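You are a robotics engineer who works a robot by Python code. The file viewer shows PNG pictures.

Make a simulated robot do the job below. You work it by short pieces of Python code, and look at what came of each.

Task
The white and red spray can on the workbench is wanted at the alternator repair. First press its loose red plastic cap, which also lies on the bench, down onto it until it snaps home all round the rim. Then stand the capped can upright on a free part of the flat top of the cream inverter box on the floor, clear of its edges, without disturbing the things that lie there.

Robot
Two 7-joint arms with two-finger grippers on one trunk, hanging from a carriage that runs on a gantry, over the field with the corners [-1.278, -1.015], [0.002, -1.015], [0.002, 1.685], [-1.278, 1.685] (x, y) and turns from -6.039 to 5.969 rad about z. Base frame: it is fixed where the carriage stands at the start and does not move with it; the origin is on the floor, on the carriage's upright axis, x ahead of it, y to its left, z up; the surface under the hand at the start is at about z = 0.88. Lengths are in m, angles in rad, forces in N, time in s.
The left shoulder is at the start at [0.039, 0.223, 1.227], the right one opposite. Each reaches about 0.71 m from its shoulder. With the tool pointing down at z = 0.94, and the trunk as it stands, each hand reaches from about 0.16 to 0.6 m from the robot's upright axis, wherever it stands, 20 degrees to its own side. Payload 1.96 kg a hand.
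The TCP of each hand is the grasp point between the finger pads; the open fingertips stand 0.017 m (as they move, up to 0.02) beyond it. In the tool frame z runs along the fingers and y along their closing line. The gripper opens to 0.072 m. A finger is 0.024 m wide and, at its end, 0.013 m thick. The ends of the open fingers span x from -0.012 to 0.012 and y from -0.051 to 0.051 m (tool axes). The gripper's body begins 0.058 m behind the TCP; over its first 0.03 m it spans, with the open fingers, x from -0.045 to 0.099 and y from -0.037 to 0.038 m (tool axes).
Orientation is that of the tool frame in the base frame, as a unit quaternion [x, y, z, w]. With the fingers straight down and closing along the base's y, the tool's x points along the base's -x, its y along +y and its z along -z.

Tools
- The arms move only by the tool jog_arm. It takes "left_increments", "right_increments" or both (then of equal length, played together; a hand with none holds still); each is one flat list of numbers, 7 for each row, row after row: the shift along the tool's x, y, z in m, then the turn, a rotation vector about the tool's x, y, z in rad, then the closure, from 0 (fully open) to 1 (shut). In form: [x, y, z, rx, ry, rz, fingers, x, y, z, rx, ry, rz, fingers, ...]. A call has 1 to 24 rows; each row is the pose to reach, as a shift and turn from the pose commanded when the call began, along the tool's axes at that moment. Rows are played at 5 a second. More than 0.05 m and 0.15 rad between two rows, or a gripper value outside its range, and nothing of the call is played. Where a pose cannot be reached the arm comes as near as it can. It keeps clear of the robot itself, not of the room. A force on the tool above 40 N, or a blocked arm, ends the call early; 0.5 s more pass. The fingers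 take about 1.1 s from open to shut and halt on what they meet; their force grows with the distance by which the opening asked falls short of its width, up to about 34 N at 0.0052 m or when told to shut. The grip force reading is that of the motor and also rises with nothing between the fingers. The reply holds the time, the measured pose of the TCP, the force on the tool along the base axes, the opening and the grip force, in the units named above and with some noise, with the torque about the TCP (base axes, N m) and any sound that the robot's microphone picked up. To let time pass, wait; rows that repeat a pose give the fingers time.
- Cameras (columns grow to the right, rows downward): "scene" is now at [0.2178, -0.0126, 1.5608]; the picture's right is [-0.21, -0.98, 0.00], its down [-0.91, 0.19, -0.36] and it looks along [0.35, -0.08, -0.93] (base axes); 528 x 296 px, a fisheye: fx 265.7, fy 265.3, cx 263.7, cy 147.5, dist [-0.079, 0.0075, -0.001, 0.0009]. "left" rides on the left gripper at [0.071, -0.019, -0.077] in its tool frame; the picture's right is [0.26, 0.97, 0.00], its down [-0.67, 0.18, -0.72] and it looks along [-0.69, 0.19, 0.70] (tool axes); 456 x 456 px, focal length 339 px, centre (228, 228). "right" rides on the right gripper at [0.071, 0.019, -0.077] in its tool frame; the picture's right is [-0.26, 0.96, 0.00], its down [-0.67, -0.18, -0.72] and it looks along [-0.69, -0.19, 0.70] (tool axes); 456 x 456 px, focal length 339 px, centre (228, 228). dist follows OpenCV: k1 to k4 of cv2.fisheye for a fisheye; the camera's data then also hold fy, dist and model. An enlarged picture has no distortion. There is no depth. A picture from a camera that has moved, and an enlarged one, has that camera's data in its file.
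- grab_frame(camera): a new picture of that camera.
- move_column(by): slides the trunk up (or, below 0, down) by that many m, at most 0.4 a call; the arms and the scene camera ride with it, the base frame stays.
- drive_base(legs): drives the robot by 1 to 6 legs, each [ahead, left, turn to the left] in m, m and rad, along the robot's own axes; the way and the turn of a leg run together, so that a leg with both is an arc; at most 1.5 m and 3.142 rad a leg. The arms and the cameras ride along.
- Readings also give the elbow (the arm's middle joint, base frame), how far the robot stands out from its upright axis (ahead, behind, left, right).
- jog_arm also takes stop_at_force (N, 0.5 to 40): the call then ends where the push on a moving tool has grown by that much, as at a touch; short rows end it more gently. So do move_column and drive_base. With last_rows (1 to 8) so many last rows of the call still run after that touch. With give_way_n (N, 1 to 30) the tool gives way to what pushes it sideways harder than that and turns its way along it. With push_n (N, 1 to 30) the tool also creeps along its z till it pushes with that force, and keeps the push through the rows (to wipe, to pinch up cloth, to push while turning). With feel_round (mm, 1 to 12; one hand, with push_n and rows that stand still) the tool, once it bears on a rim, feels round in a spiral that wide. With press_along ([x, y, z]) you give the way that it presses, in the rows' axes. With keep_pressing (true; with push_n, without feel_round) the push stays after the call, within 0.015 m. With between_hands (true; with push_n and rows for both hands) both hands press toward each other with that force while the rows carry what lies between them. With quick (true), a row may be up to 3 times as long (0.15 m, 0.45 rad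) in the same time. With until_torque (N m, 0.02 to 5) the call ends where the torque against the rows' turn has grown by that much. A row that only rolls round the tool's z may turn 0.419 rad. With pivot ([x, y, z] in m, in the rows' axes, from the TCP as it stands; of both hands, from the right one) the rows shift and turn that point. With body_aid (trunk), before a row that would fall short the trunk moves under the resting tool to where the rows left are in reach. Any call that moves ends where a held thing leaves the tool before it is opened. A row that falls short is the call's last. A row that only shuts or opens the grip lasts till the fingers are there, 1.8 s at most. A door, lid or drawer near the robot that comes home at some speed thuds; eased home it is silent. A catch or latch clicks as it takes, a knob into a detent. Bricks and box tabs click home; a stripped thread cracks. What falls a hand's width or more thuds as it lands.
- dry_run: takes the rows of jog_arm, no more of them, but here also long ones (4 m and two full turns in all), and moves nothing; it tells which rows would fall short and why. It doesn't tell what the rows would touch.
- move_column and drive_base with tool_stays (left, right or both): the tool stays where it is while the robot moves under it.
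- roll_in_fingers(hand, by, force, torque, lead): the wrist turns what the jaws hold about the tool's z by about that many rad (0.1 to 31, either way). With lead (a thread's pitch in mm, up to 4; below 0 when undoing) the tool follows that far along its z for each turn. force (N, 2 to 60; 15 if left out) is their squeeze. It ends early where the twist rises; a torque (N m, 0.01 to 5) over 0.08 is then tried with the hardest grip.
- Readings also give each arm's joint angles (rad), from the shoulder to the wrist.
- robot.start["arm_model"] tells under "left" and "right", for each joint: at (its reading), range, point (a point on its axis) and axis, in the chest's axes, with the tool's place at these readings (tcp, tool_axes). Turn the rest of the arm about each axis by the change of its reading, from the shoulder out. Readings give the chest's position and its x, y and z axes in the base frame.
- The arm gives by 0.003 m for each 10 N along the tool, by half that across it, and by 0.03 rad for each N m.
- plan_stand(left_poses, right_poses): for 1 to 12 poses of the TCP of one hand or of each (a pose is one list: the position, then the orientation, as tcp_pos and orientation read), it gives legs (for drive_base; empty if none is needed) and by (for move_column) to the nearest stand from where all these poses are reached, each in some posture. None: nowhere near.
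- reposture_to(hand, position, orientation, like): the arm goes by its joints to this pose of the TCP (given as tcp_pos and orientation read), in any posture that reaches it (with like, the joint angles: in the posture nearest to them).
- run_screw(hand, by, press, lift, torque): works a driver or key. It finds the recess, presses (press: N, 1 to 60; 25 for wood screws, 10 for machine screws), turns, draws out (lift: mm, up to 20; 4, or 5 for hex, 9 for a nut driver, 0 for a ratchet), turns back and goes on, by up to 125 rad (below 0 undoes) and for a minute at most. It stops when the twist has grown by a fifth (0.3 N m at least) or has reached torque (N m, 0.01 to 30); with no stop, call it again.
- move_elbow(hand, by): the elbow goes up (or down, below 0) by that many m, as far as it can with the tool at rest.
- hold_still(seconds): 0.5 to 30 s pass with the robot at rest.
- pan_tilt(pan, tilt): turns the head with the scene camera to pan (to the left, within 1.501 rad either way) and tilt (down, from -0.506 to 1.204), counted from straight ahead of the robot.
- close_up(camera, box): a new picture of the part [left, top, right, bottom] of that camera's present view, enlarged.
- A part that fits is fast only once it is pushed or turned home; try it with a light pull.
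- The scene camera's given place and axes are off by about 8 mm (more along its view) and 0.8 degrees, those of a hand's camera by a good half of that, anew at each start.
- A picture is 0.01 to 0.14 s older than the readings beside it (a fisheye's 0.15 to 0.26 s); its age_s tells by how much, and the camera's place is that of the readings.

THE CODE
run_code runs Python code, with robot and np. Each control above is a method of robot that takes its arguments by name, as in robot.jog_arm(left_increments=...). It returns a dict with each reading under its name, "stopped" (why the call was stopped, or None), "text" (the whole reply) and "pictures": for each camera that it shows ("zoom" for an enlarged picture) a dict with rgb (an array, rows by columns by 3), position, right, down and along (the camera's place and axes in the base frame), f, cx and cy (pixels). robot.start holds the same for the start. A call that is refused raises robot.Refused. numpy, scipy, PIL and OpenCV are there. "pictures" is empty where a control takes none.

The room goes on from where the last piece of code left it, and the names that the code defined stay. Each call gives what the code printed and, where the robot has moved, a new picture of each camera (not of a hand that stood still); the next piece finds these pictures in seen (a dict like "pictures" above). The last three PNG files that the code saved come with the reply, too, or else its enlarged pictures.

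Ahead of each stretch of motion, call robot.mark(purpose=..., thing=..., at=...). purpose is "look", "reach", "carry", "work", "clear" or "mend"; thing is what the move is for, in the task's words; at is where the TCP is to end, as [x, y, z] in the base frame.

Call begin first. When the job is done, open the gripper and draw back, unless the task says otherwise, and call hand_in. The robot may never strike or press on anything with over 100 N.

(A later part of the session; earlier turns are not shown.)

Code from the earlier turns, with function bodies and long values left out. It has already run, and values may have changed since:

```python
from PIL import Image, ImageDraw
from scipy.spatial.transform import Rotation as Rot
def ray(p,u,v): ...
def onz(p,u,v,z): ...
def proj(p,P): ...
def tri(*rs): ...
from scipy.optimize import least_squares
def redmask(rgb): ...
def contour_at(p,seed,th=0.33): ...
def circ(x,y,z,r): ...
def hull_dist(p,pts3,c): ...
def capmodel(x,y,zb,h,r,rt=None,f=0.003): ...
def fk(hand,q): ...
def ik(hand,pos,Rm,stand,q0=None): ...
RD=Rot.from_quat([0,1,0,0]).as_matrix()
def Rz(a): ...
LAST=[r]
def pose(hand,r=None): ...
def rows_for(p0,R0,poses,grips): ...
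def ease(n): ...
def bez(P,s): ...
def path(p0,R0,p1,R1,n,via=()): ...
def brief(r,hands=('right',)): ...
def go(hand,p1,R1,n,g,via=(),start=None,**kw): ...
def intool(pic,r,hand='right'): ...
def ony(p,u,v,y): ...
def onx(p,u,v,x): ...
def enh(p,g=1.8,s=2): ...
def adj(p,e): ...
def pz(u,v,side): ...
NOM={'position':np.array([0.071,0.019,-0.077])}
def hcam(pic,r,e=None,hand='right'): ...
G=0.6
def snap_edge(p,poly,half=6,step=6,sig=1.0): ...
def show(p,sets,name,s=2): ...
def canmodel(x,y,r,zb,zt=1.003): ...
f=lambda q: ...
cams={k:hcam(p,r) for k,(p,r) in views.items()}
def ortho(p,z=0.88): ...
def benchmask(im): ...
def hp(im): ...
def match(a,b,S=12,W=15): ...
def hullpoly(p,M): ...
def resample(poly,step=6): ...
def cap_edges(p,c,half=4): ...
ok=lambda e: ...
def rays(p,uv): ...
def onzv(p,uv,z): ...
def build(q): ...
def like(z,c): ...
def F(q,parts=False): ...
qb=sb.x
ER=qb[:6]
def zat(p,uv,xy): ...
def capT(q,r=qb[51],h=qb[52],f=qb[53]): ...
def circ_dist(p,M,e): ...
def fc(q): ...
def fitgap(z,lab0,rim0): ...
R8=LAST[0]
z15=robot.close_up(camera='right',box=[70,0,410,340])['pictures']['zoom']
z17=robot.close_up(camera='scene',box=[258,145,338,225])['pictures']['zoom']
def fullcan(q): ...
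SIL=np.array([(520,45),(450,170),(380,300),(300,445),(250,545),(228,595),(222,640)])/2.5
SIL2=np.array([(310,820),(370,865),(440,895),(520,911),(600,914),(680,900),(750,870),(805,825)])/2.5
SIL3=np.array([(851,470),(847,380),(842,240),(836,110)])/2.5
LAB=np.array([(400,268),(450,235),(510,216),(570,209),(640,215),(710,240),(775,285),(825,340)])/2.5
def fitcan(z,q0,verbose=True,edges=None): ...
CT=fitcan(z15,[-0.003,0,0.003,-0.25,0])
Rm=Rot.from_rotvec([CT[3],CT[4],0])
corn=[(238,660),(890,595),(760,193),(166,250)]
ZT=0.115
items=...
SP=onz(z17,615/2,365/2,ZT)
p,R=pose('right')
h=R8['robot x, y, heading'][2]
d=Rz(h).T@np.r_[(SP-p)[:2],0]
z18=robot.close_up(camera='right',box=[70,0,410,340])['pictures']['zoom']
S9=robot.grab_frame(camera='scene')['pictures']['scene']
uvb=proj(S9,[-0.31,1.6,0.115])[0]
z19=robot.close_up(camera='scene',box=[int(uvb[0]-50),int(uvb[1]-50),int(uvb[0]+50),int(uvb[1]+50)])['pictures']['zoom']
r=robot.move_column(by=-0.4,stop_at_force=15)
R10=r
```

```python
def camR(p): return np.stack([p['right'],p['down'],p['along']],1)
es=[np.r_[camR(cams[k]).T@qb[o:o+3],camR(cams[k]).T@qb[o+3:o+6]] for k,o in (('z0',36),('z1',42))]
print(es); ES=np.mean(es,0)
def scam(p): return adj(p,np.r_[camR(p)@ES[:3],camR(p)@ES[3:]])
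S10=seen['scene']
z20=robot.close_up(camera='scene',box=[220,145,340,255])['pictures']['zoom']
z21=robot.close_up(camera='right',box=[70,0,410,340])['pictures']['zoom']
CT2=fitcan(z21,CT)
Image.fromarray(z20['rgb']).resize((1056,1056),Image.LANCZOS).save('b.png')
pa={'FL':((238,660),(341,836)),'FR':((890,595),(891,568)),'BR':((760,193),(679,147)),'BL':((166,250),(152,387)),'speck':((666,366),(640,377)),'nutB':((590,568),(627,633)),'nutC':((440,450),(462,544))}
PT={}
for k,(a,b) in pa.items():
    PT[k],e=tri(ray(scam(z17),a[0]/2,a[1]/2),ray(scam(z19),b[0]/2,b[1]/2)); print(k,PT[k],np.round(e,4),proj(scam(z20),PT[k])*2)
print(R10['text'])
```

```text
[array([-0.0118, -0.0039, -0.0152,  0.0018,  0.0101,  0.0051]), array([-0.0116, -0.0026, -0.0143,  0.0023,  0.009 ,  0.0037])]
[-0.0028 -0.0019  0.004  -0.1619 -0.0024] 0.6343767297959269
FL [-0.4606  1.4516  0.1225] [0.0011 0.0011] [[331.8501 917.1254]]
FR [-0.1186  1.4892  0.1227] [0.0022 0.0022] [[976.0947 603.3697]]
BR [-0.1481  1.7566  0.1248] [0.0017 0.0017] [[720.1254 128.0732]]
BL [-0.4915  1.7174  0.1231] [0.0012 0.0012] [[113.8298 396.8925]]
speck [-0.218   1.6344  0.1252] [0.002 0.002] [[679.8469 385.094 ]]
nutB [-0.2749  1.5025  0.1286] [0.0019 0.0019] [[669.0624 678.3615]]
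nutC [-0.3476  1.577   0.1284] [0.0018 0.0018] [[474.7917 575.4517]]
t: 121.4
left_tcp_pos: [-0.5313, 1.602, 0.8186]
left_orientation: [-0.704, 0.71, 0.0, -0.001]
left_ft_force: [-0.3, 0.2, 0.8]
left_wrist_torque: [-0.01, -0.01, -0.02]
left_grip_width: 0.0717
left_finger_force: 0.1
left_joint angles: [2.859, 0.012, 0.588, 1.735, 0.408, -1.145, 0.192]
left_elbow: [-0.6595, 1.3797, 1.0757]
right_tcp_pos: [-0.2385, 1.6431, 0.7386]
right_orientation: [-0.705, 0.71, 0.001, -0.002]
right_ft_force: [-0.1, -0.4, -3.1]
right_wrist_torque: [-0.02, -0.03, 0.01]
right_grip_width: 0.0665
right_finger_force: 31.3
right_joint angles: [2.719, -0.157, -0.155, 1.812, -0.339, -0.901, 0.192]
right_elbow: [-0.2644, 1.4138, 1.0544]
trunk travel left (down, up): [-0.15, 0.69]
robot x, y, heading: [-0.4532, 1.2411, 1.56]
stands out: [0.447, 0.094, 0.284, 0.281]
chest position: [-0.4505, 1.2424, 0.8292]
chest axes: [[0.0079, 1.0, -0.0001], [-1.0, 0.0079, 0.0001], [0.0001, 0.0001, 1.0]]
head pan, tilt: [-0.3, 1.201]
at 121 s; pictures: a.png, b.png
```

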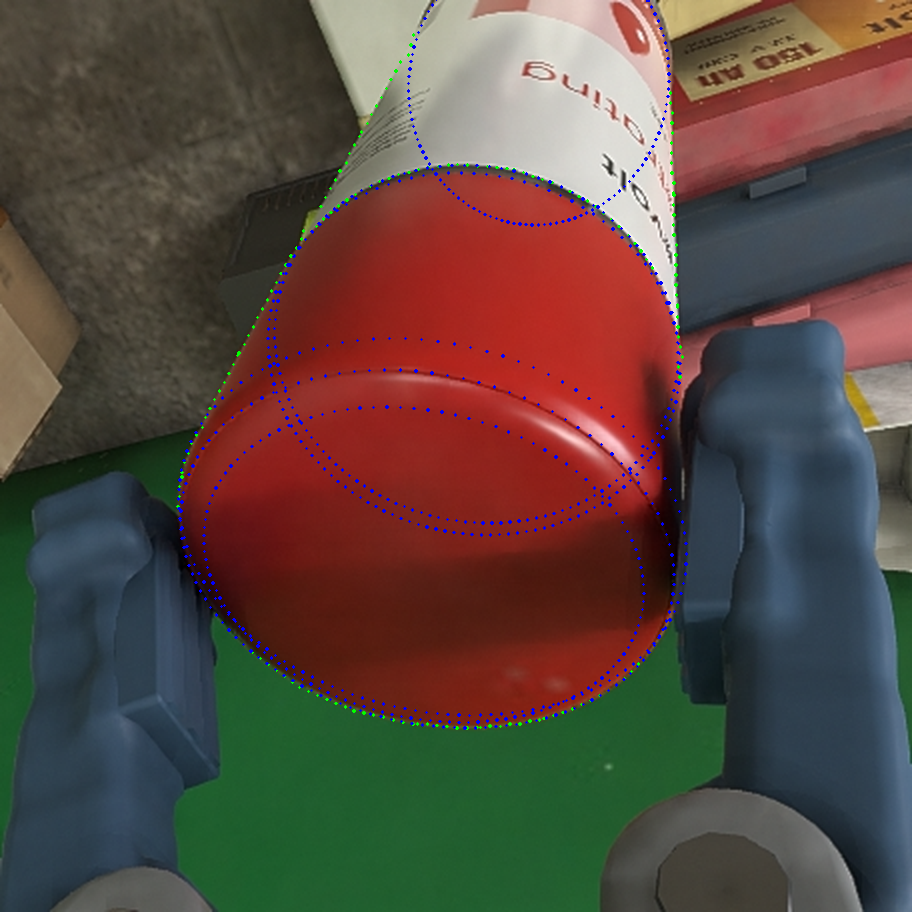

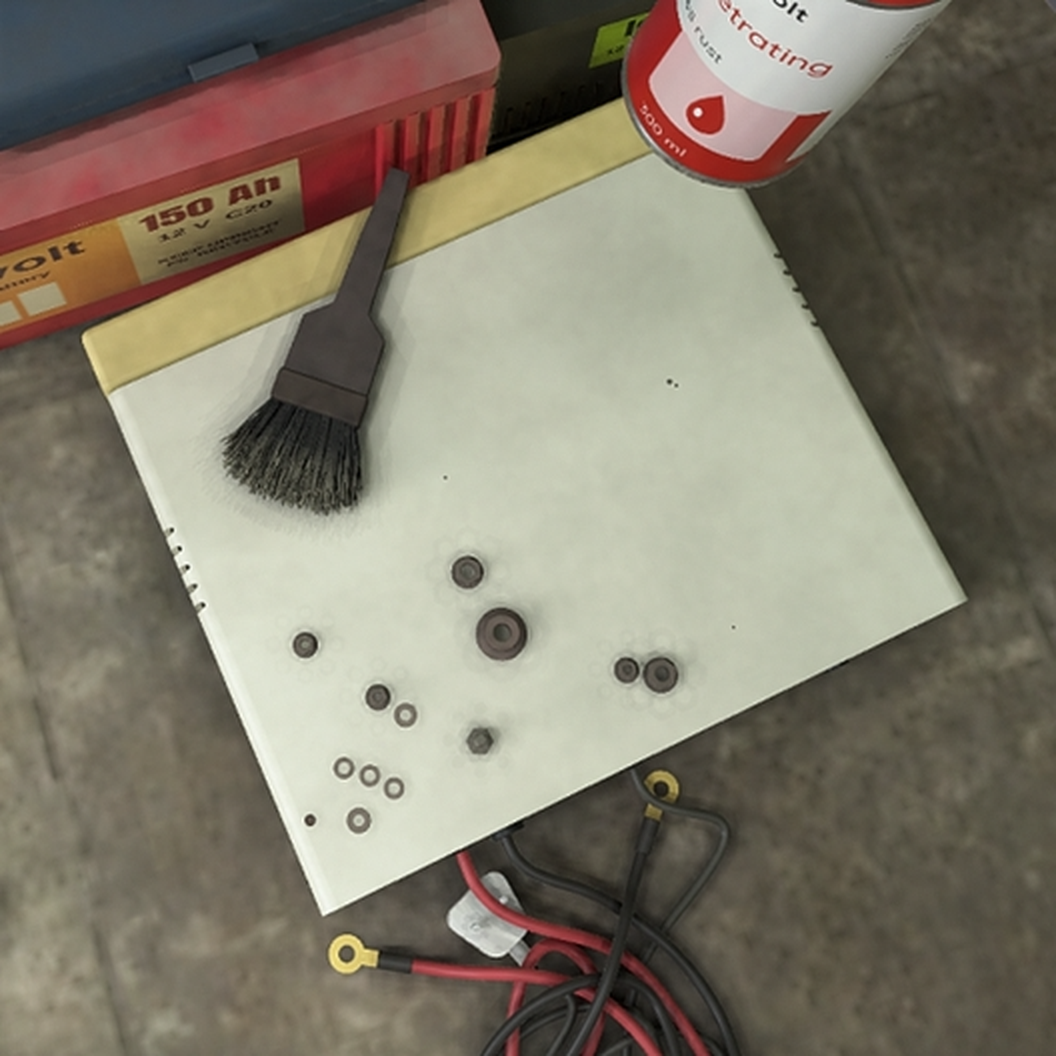

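```python
ZT=0.124; SP=np.array([-0.248,1.632,ZT])
p,R=pose('right',R10); hd=np.arctan2(R10['chest axes'][0][1],R10['chest axes'][0][0])
Rdown=Rz(Rot.from_matrix(R@RD.T).as_rotvec()[2])@RD
Rcan=Rot.from_rotvec([CT2[3],CT2[4],0]).as_matrix()
BOT=CT2[:3]+Rcan@[0,0,0.1745]
Rup=Rdown@Rcan.T
print('BOT',BOT,'tcp final',SP-Rup@BOT)
def descent(p,R,gap,n=24):
    b0=p+R@BOT; b1=SP+[0,0,gap]; out=[]; rv=Rot.from_matrix(R.T@Rup).as_rotvec()
    for i,s in enumerate(ease(n)):
        u=np.clip((i+1-(n-11))/11,0,1); u=0.5-0.5*np.cos(np.pi*u)
        Ri=R@Rot.from_rotvec(rv*u).as_matrix(); out.append((b0+(b1-b0)*s-Ri@BOT,Ri))
    return out
for dz in (0,-0.15):
    q=R10['right_joint angles']; print('dz',dz)
    for pp,RR in descent(p+[0,0,dz],R,0.0)[::3]+[(SP-Rup@BOT,Rup)]:
        q,ep,eo=ik('right',pp,RR,(-0.4505,1.2424,hd,0.8292+dz),q); print(pp,q,round(ep,4),round(eo,3))
print(robot.dry_run(right_increments=rows_for(p,R,descent(p,R,0.0),[G]*24))['text'])
```

```text
BOT [-0.0032  0.0262  0.1762] tcp final [-0.2505  1.6292  0.3021]
dz 0
[-0.2384  1.643   0.7367] [ 2.7123 -0.1575 -0.1528  1.8112 -0.339  -0.8943  0.1916] 0.0 0.0
[-0.2373  1.6421  0.7092] [ 2.655  -0.167  -0.1571  1.8424 -0.3272 -0.8072  0.1761] 0.0 0.0
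[-0.2351  1.6403  0.6528] [ 2.5153 -0.1761 -0.1614  1.873  -0.3014 -0.6394  0.1525] 0.0 0.0
[-0.232   1.6378  0.5761] [ 2.2879 -0.171  -0.164   1.8422 -0.2661 -0.4446  0.1353] 0.0 0.0
[-0.2286  1.635   0.4907] [ 2.0039 -0.1491 -0.1663  1.711  -0.2273 -0.2921  0.1304] 0.0 0.0
[-0.2305  1.6325  0.4104] [ 1.7189 -0.1503 -0.162   1.4913 -0.1625 -0.23    0.1604] 0.0 0.0
[-0.2396  1.6305  0.3472] [ 1.4693 -0.189  -0.165   1.2278 -0.0587 -0.262   0.2168] 0.0 0.0
[-0.2485  1.6294  0.3096] [ 1.2887 -0.2212 -0.1862  0.9962  0.0265 -0.3381  0.2518] 0.0 0.0
[-0.2505  1.6292  0.3021] [ 1.2464 -0.2272 -0.194   0.9372  0.0457 -0.3615  0.2575] 0.0 0.0
dz -0.15
[-0.2384  1.643   0.5874] [ 2.7136 -0.1572 -0.1527  1.8104 -0.3393 -0.8963  0.1919] 0.0 0.0
[-0.2373  1.6421  0.5693] [ 2.6777 -0.1638 -0.1568  1.834  -0.3318 -0.838   0.1802] 0.0 0.0
[-0.2351  1.6403  0.5322] [ 2.5937 -0.1723 -0.1627  1.8677 -0.3154 -0.7225  0.1598] 0.0 0.0
[-0.232   1.6378  0.4817] [ 2.4598 -0.1743 -0.1675  1.8821 -0.2926 -0.5766  0.1392] 0.0 0.0
[-0.2286  1.635   0.4255] [ 2.2903 -0.1665 -0.1711  1.8555 -0.2675 -0.4351  0.1248] 0.0 0.0
[-0.2305  1.6325  0.3729] [ 2.1202 -0.1859 -0.1609  1.7904 -0.222  -0.3317  0.1457] 0.0 0.0
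[-0.2396  1.6305  0.3317] [ 1.9802 -0.2487 -0.14    1.7065 -0.1438 -0.2861  0.2101] 0.0 0.0
[-0.2485  1.6294  0.3071] [ 1.8898 -0.3048 -0.1283  1.6351 -0.0759 -0.2852  0.2658] 0.0 0.0
[-0.2505  1.6292  0.3021] [ 1.8706 -0.3174 -0.1266  1.6181 -0.0604 -0.2882  0.2779] 0.0 0.0
every row is in reach
at 121 s; pictures: scene
```

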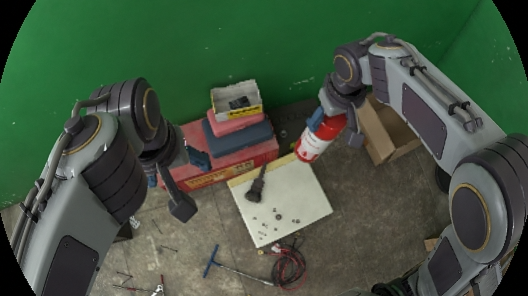

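```python
robot.mark(purpose="carry",thing="capped spray can",at=[-0.2505,1.6292,0.302])
r=robot.jog_arm(right_increments=rows_for(p,R,descent(p,R,0.02),[G]*24)); brief(r); R11=r; print(r['text'].split('\n')[-1])
z22=robot.close_up(camera='right',box=[70,0,410,340])['pictures']['zoom']
z23=robot.close_up(camera='scene',box=[220,135,350,265])['pictures']['zoom']
CT3=fitcan(z22,CT2)
p,R=pose('right'); Rc=R@Rot.from_rotvec([CT3[3],CT3[4],0]).as_matrix(); print('axis',Rc[:,2],'bottom',p+R@CT3[:3]+Rc[:,2]*0.1745)
Image.fromarray(z23['rgb']).resize((1056,1056),Image.LANCZOS).save('b.png')
```

```text
t 126.7 stopped None
right [-0.2506, 1.6279, 0.3232] [-0.7, 0.71, -0.056, 0.055] F [0.1, 0.2, -3.6] T [0.01, -0.05, -0.01] w 0.0665 ff 31.4
head pan, tilt: [-0.3, 1.201]
[-0.0031 -0.0018  0.0041 -0.1596  0.0062] 0.8667163514991807
axis [-0.0026 -0.0064 -1.    ] bottom [-0.2485  1.6298  0.1449]
at 127 s; pictures: scene, right, a.png, b.png
```

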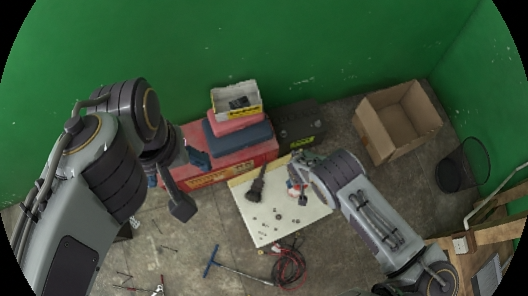

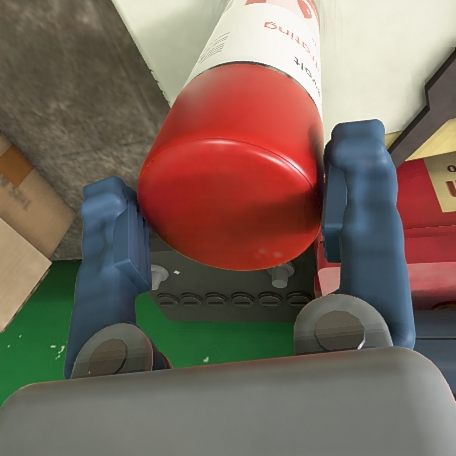

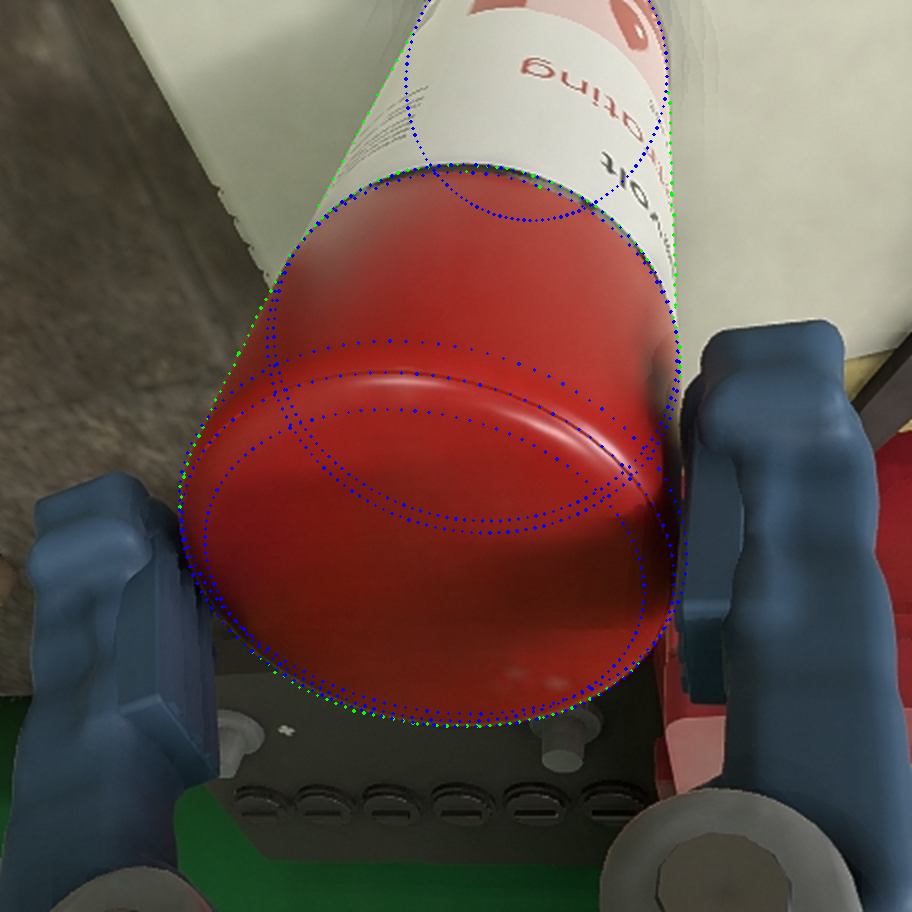

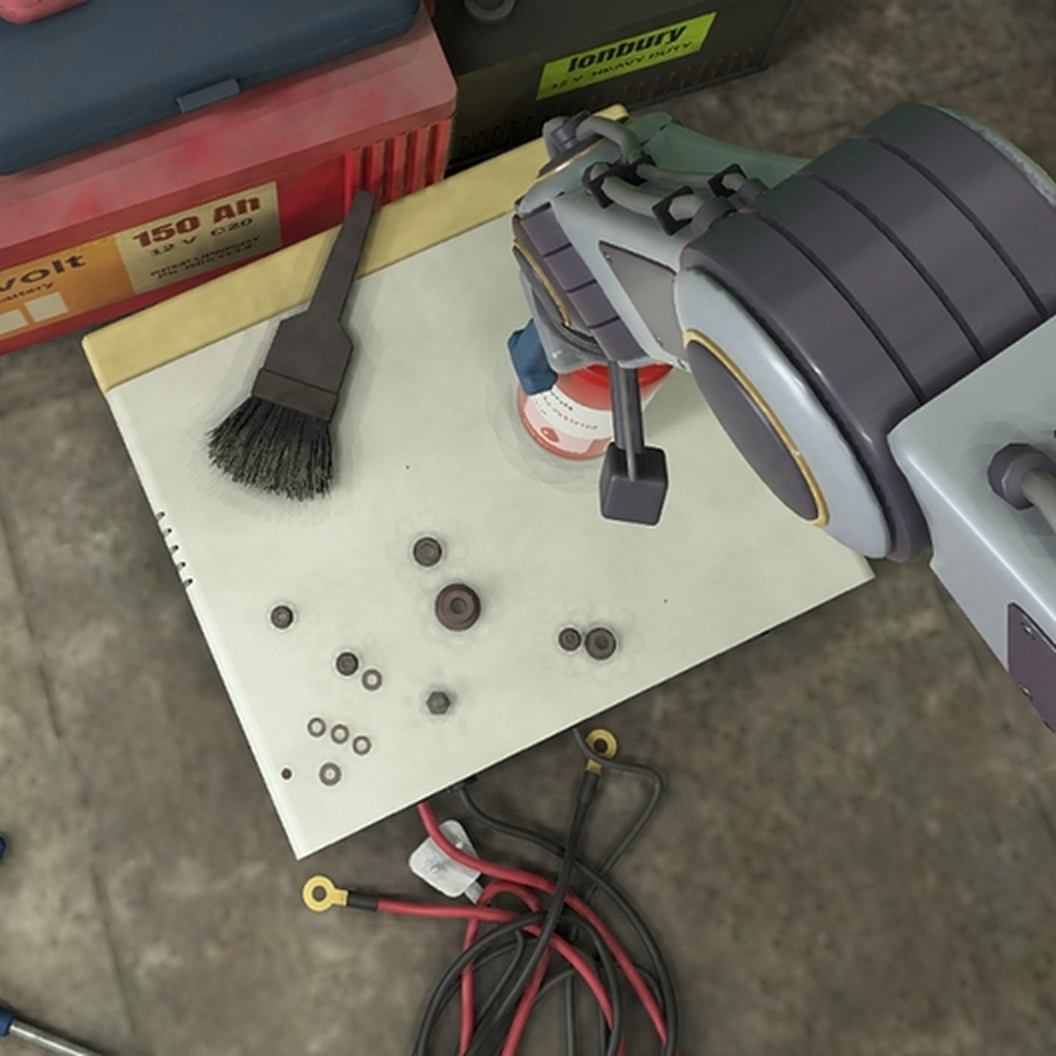

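```python
p,R=pose('right')
ps=[(p-[0,0,d],R) for d in (0.004,0.008,0.012,0.015,0.017,0.019,0.021,0.023,0.025,0.027,0.029,0.031,0.033,0.035)]
r=robot.jog_arm(right_increments=rows_for(p,R,ps,[G]*len(ps)),stop_at_force=4); brief(r); R12=r; print(r['text'].split('\n')[-1])
z24=robot.close_up(camera='right',box=[70,0,410,340])['pictures']['zoom']
z25=robot.close_up(camera='scene',box=[268,165,318,215])['pictures']['zoom']
CT4=fitcan(z24,CT3)
p,R=pose('right'); Rc=R@Rot.from_rotvec([CT4[3],CT4[4],0]).as_matrix(); print('axis',Rc[:,2],'bottom',p+R@CT4[:3]+Rc[:,2]*0.1745)
Image.fromarray(z25['rgb']).save('b.png')
```

```text
t 129.7 stopped stopped in row 12 (right hand): the force on the tool changed by as much as was asked; the commanded pose now lies on the row's line, as far along as the tool got
right [-0.2501, 1.626, 0.2949] [-0.7, 0.71, -0.056, 0.055] F [0.4, 0.7, -3.1] T [-0.01, 0.01, -0.01] w 0.0665 ff 31.5
stopped in row 12 (right hand): the force on the tool changed by as much as was asked; the commanded pose now lies on the row's line, as far along as the tool got
[-0.0031 -0.0019  0.0041 -0.1606  0.0063] 1.308543049188382
axis [-0.0036 -0.0066 -1.    ] bottom [-0.2481  1.6279  0.1166]
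at 130 s; pictures: scene, right, a.png, b.png
```

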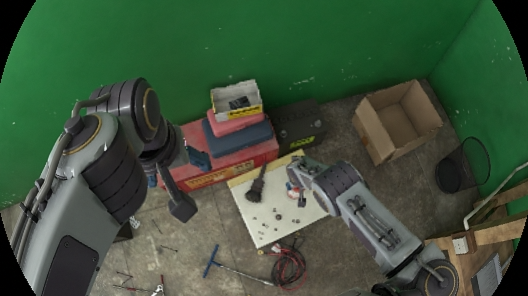

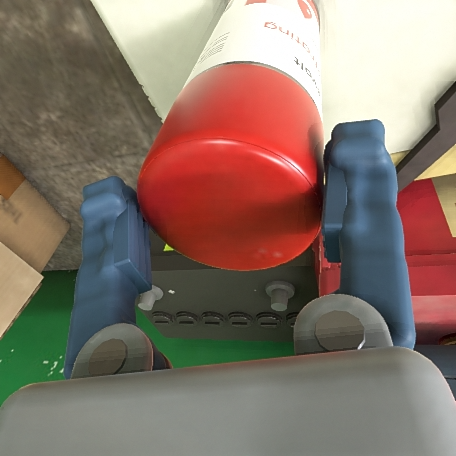

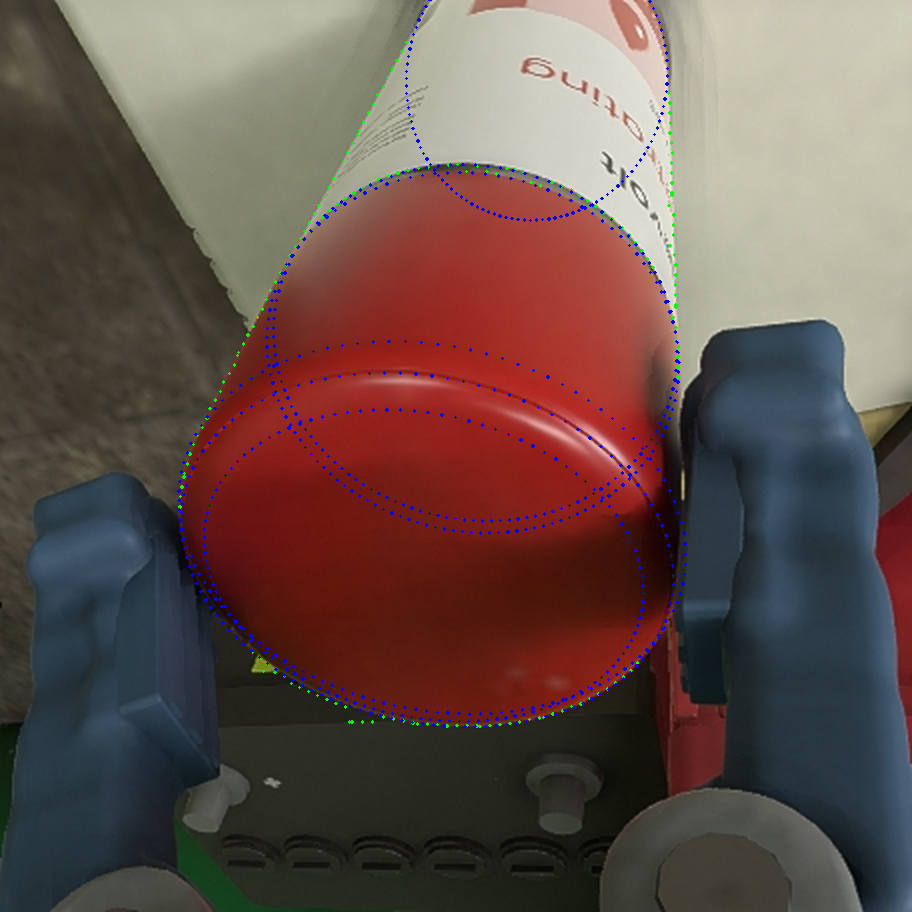

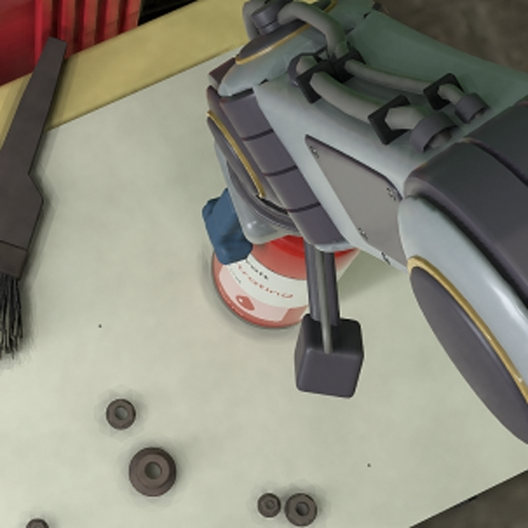

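```python
p,R=pose('right')
ps=[(p-[0,0,0.0012],R)]*3
r=robot.jog_arm(right_increments=rows_for(p,R,ps,[G]*3)); brief(r); print(r.get('right_mean force'))
```

```text
t 130.3 stopped None
right [-0.2505, 1.6264, 0.2948] [-0.7, 0.71, -0.056, 0.056] F [0.4, -0.1, -0.5] T [0.03, -0.05, -0.01] w 0.0665 ff 31.1
[0.23, -0.05, -0.71]
at 130 s; pictures: scene
```

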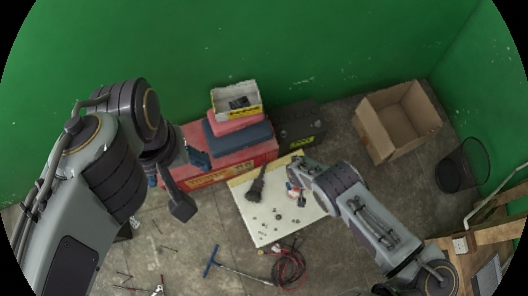

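```python
robot.mark(purpose="clear",thing="capped spray can",at=[-0.21,1.57,0.55])
r=robot.jog_arm(right_increments=[0,0,0,0,0,0,0.0]); brief(r)
if r['right_grip_width']>0.071:
    p,R=pose('right'); n=16; ps=[]; rv=Rot.from_matrix(R.T@Rdown).as_rotvec()
    for s in ease(n):
        u=np.clip((s-0.2)/0.8,0,1); u=u*u*(3-2*u)
        pos=p+np.array([0,0,0.255])*s+np.array([-0.002,0,0])*min(1,s/0.1)+np.array([0.042,-0.056,0])*u
        ps.append((pos,R@Rot.from_rotvec(rv*u).as_matrix()))
    r=robot.jog_arm(right_increments=rows_for(p,R,ps,[0.0]*n)); LAST[0]=r; R13=r; print(r['text'])
    z26=robot.close_up(camera='scene',box=[220,135,350,265])['pictures']['zoom']
    Image.fromarray(z26['rgb']).resize((1056,1056),Image.LANCZOS).save('b.png')
    vr=robot.grab_frame(camera='right')['pictures']['right']; c=proj(hcam(vr,r),[-0.248,1.628,0.22])[0]; print(c)
    z27=robot.close_up(camera='right',box=[int(c[0]-65),int(max(0,c[1]-65)),int(c[0]+65),int(max(0,c[1]-65)+130)])['pictures']['zoom']
    Image.fromarray(z27['rgb']).resize((912,912),Image.LANCZOS).save('a.png')
```

```text
t 130.9 stopped None
right [-0.2503, 1.6285, 0.2937] [-0.7, 0.71, -0.056, 0.056] F [0.5, 0.1, -0.3] T [0.04, 0.01, -0.01] w 0.072 ff 0.1
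t: 134.5
left_tcp_pos: [-0.5311, 1.6023, 0.8186]
left_orientation: [-0.704, 0.71, 0.0, -0.001]
left_ft_force: [-0.5, 0.2, 0.0]
left_wrist_torque: [0.01, 0.02, 0.02]
left_grip_width: 0.0717
left_finger_force: 0.0
left_joint angles: [2.857, 0.014, 0.588, 1.738, 0.408, -1.14, 0.192]
left_elbow: [-0.6624, 1.3762, 1.0743]
right_tcp_pos: [-0.2092, 1.573, 0.5493]
right_orientation: [-0.706, 0.708, -0.004, 0.002]
right_ft_force: [1.2, 0.0, -0.2]
right_wrist_torque: [0.02, 0.0, -0.01]
right_grip_width: 0.072
right_finger_force: 0.0
right_joint angles: [2.299, -0.066, -0.12, 2.107, -0.127, -0.201, -0.01]
right_elbow: [-0.2399, 1.4941, 0.9825]
right joints allow a turn about the tool's z of: [3.142, -3.142]
trunk travel left (down, up): [-0.152, 0.688]
robot x, y, heading: [-0.4532, 1.2411, 1.56]
stands out: [0.405, 0.094, 0.284, 0.291]
chest position: [-0.451, 1.2412, 0.8295]
chest axes: [[0.0079, 1.0, 0.0], [-1.0, 0.0079, 0.0], [0.0, 0.0, 1.0]]
head pan, tilt: [-0.3, 1.201]
[281.9242  37.0785]
at 135 s; pictures: scene, right, b.png, a.png
```

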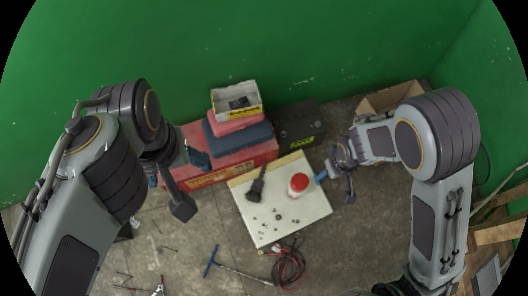

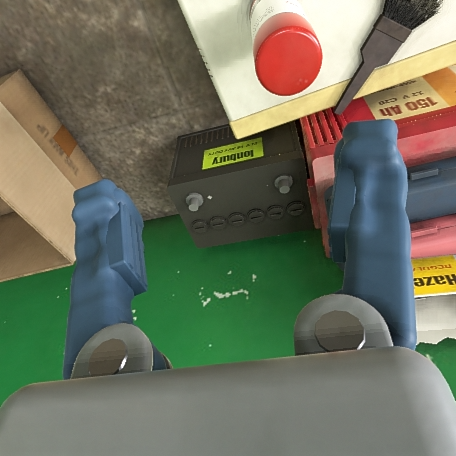

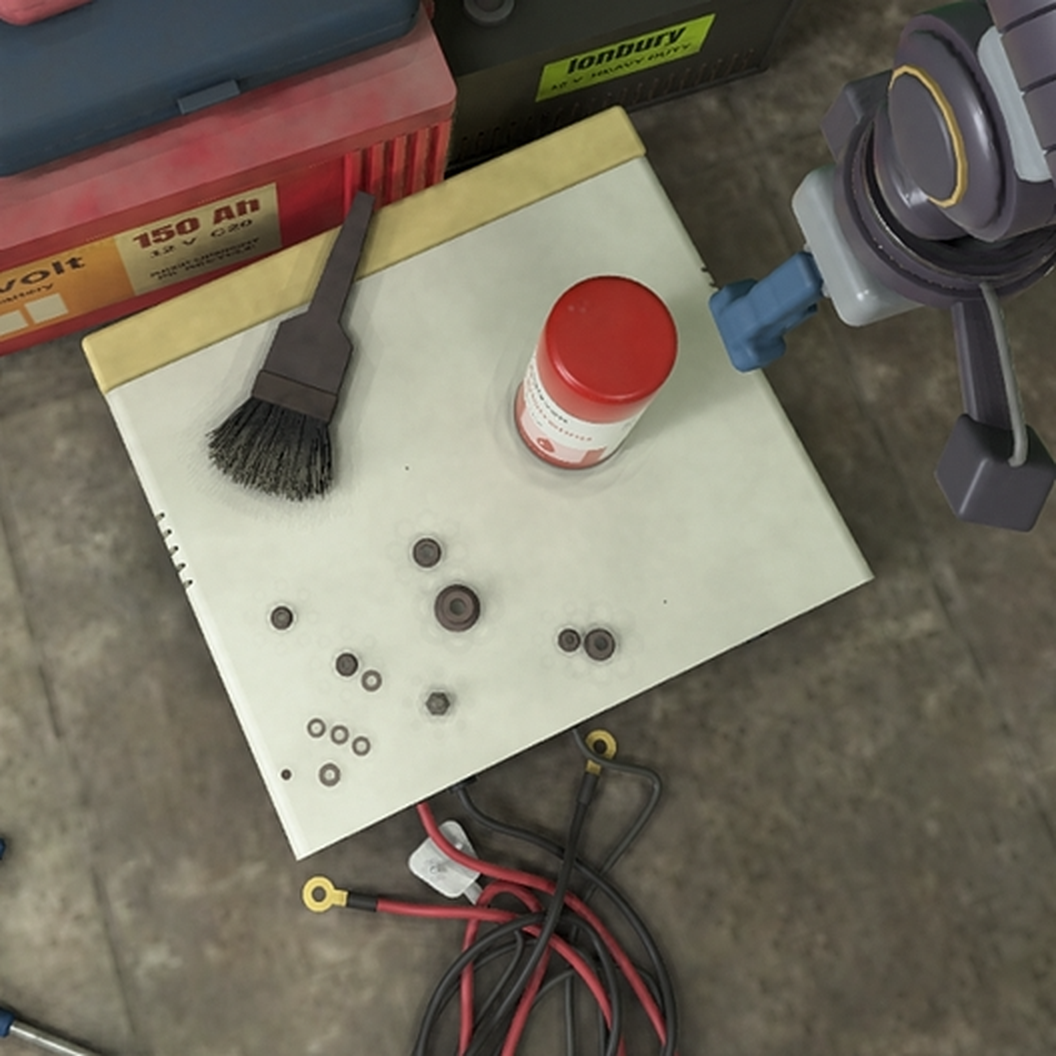

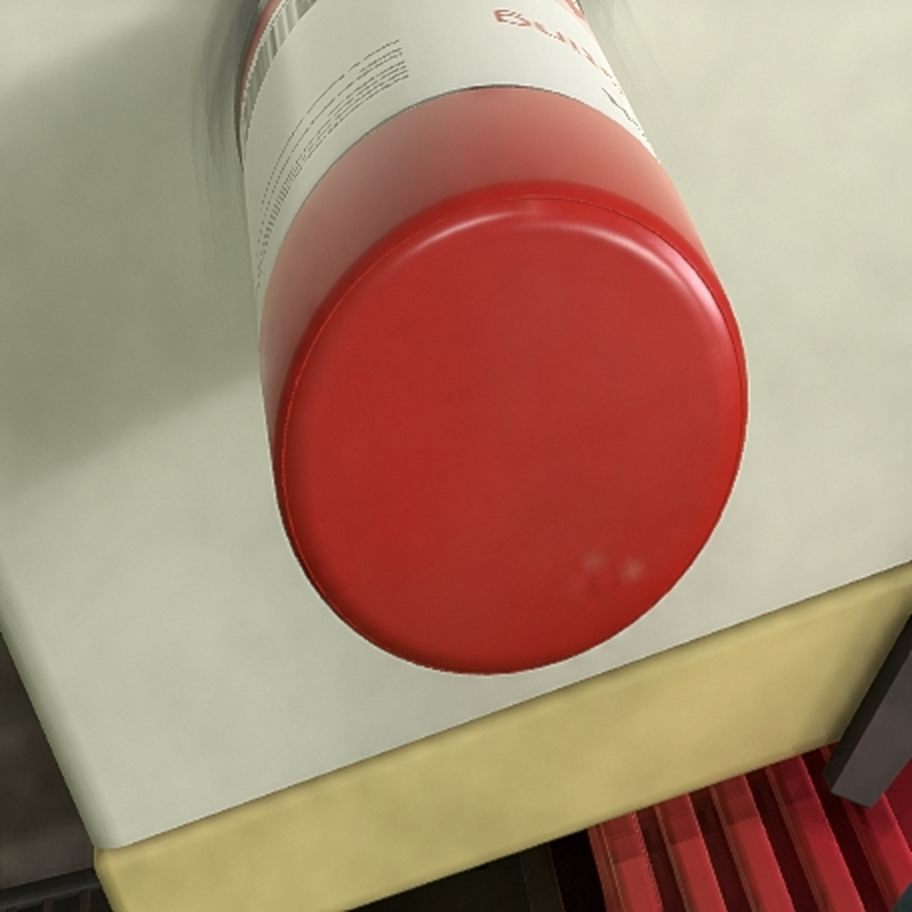

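Request:
hand_in()

```text
Handed in.
```

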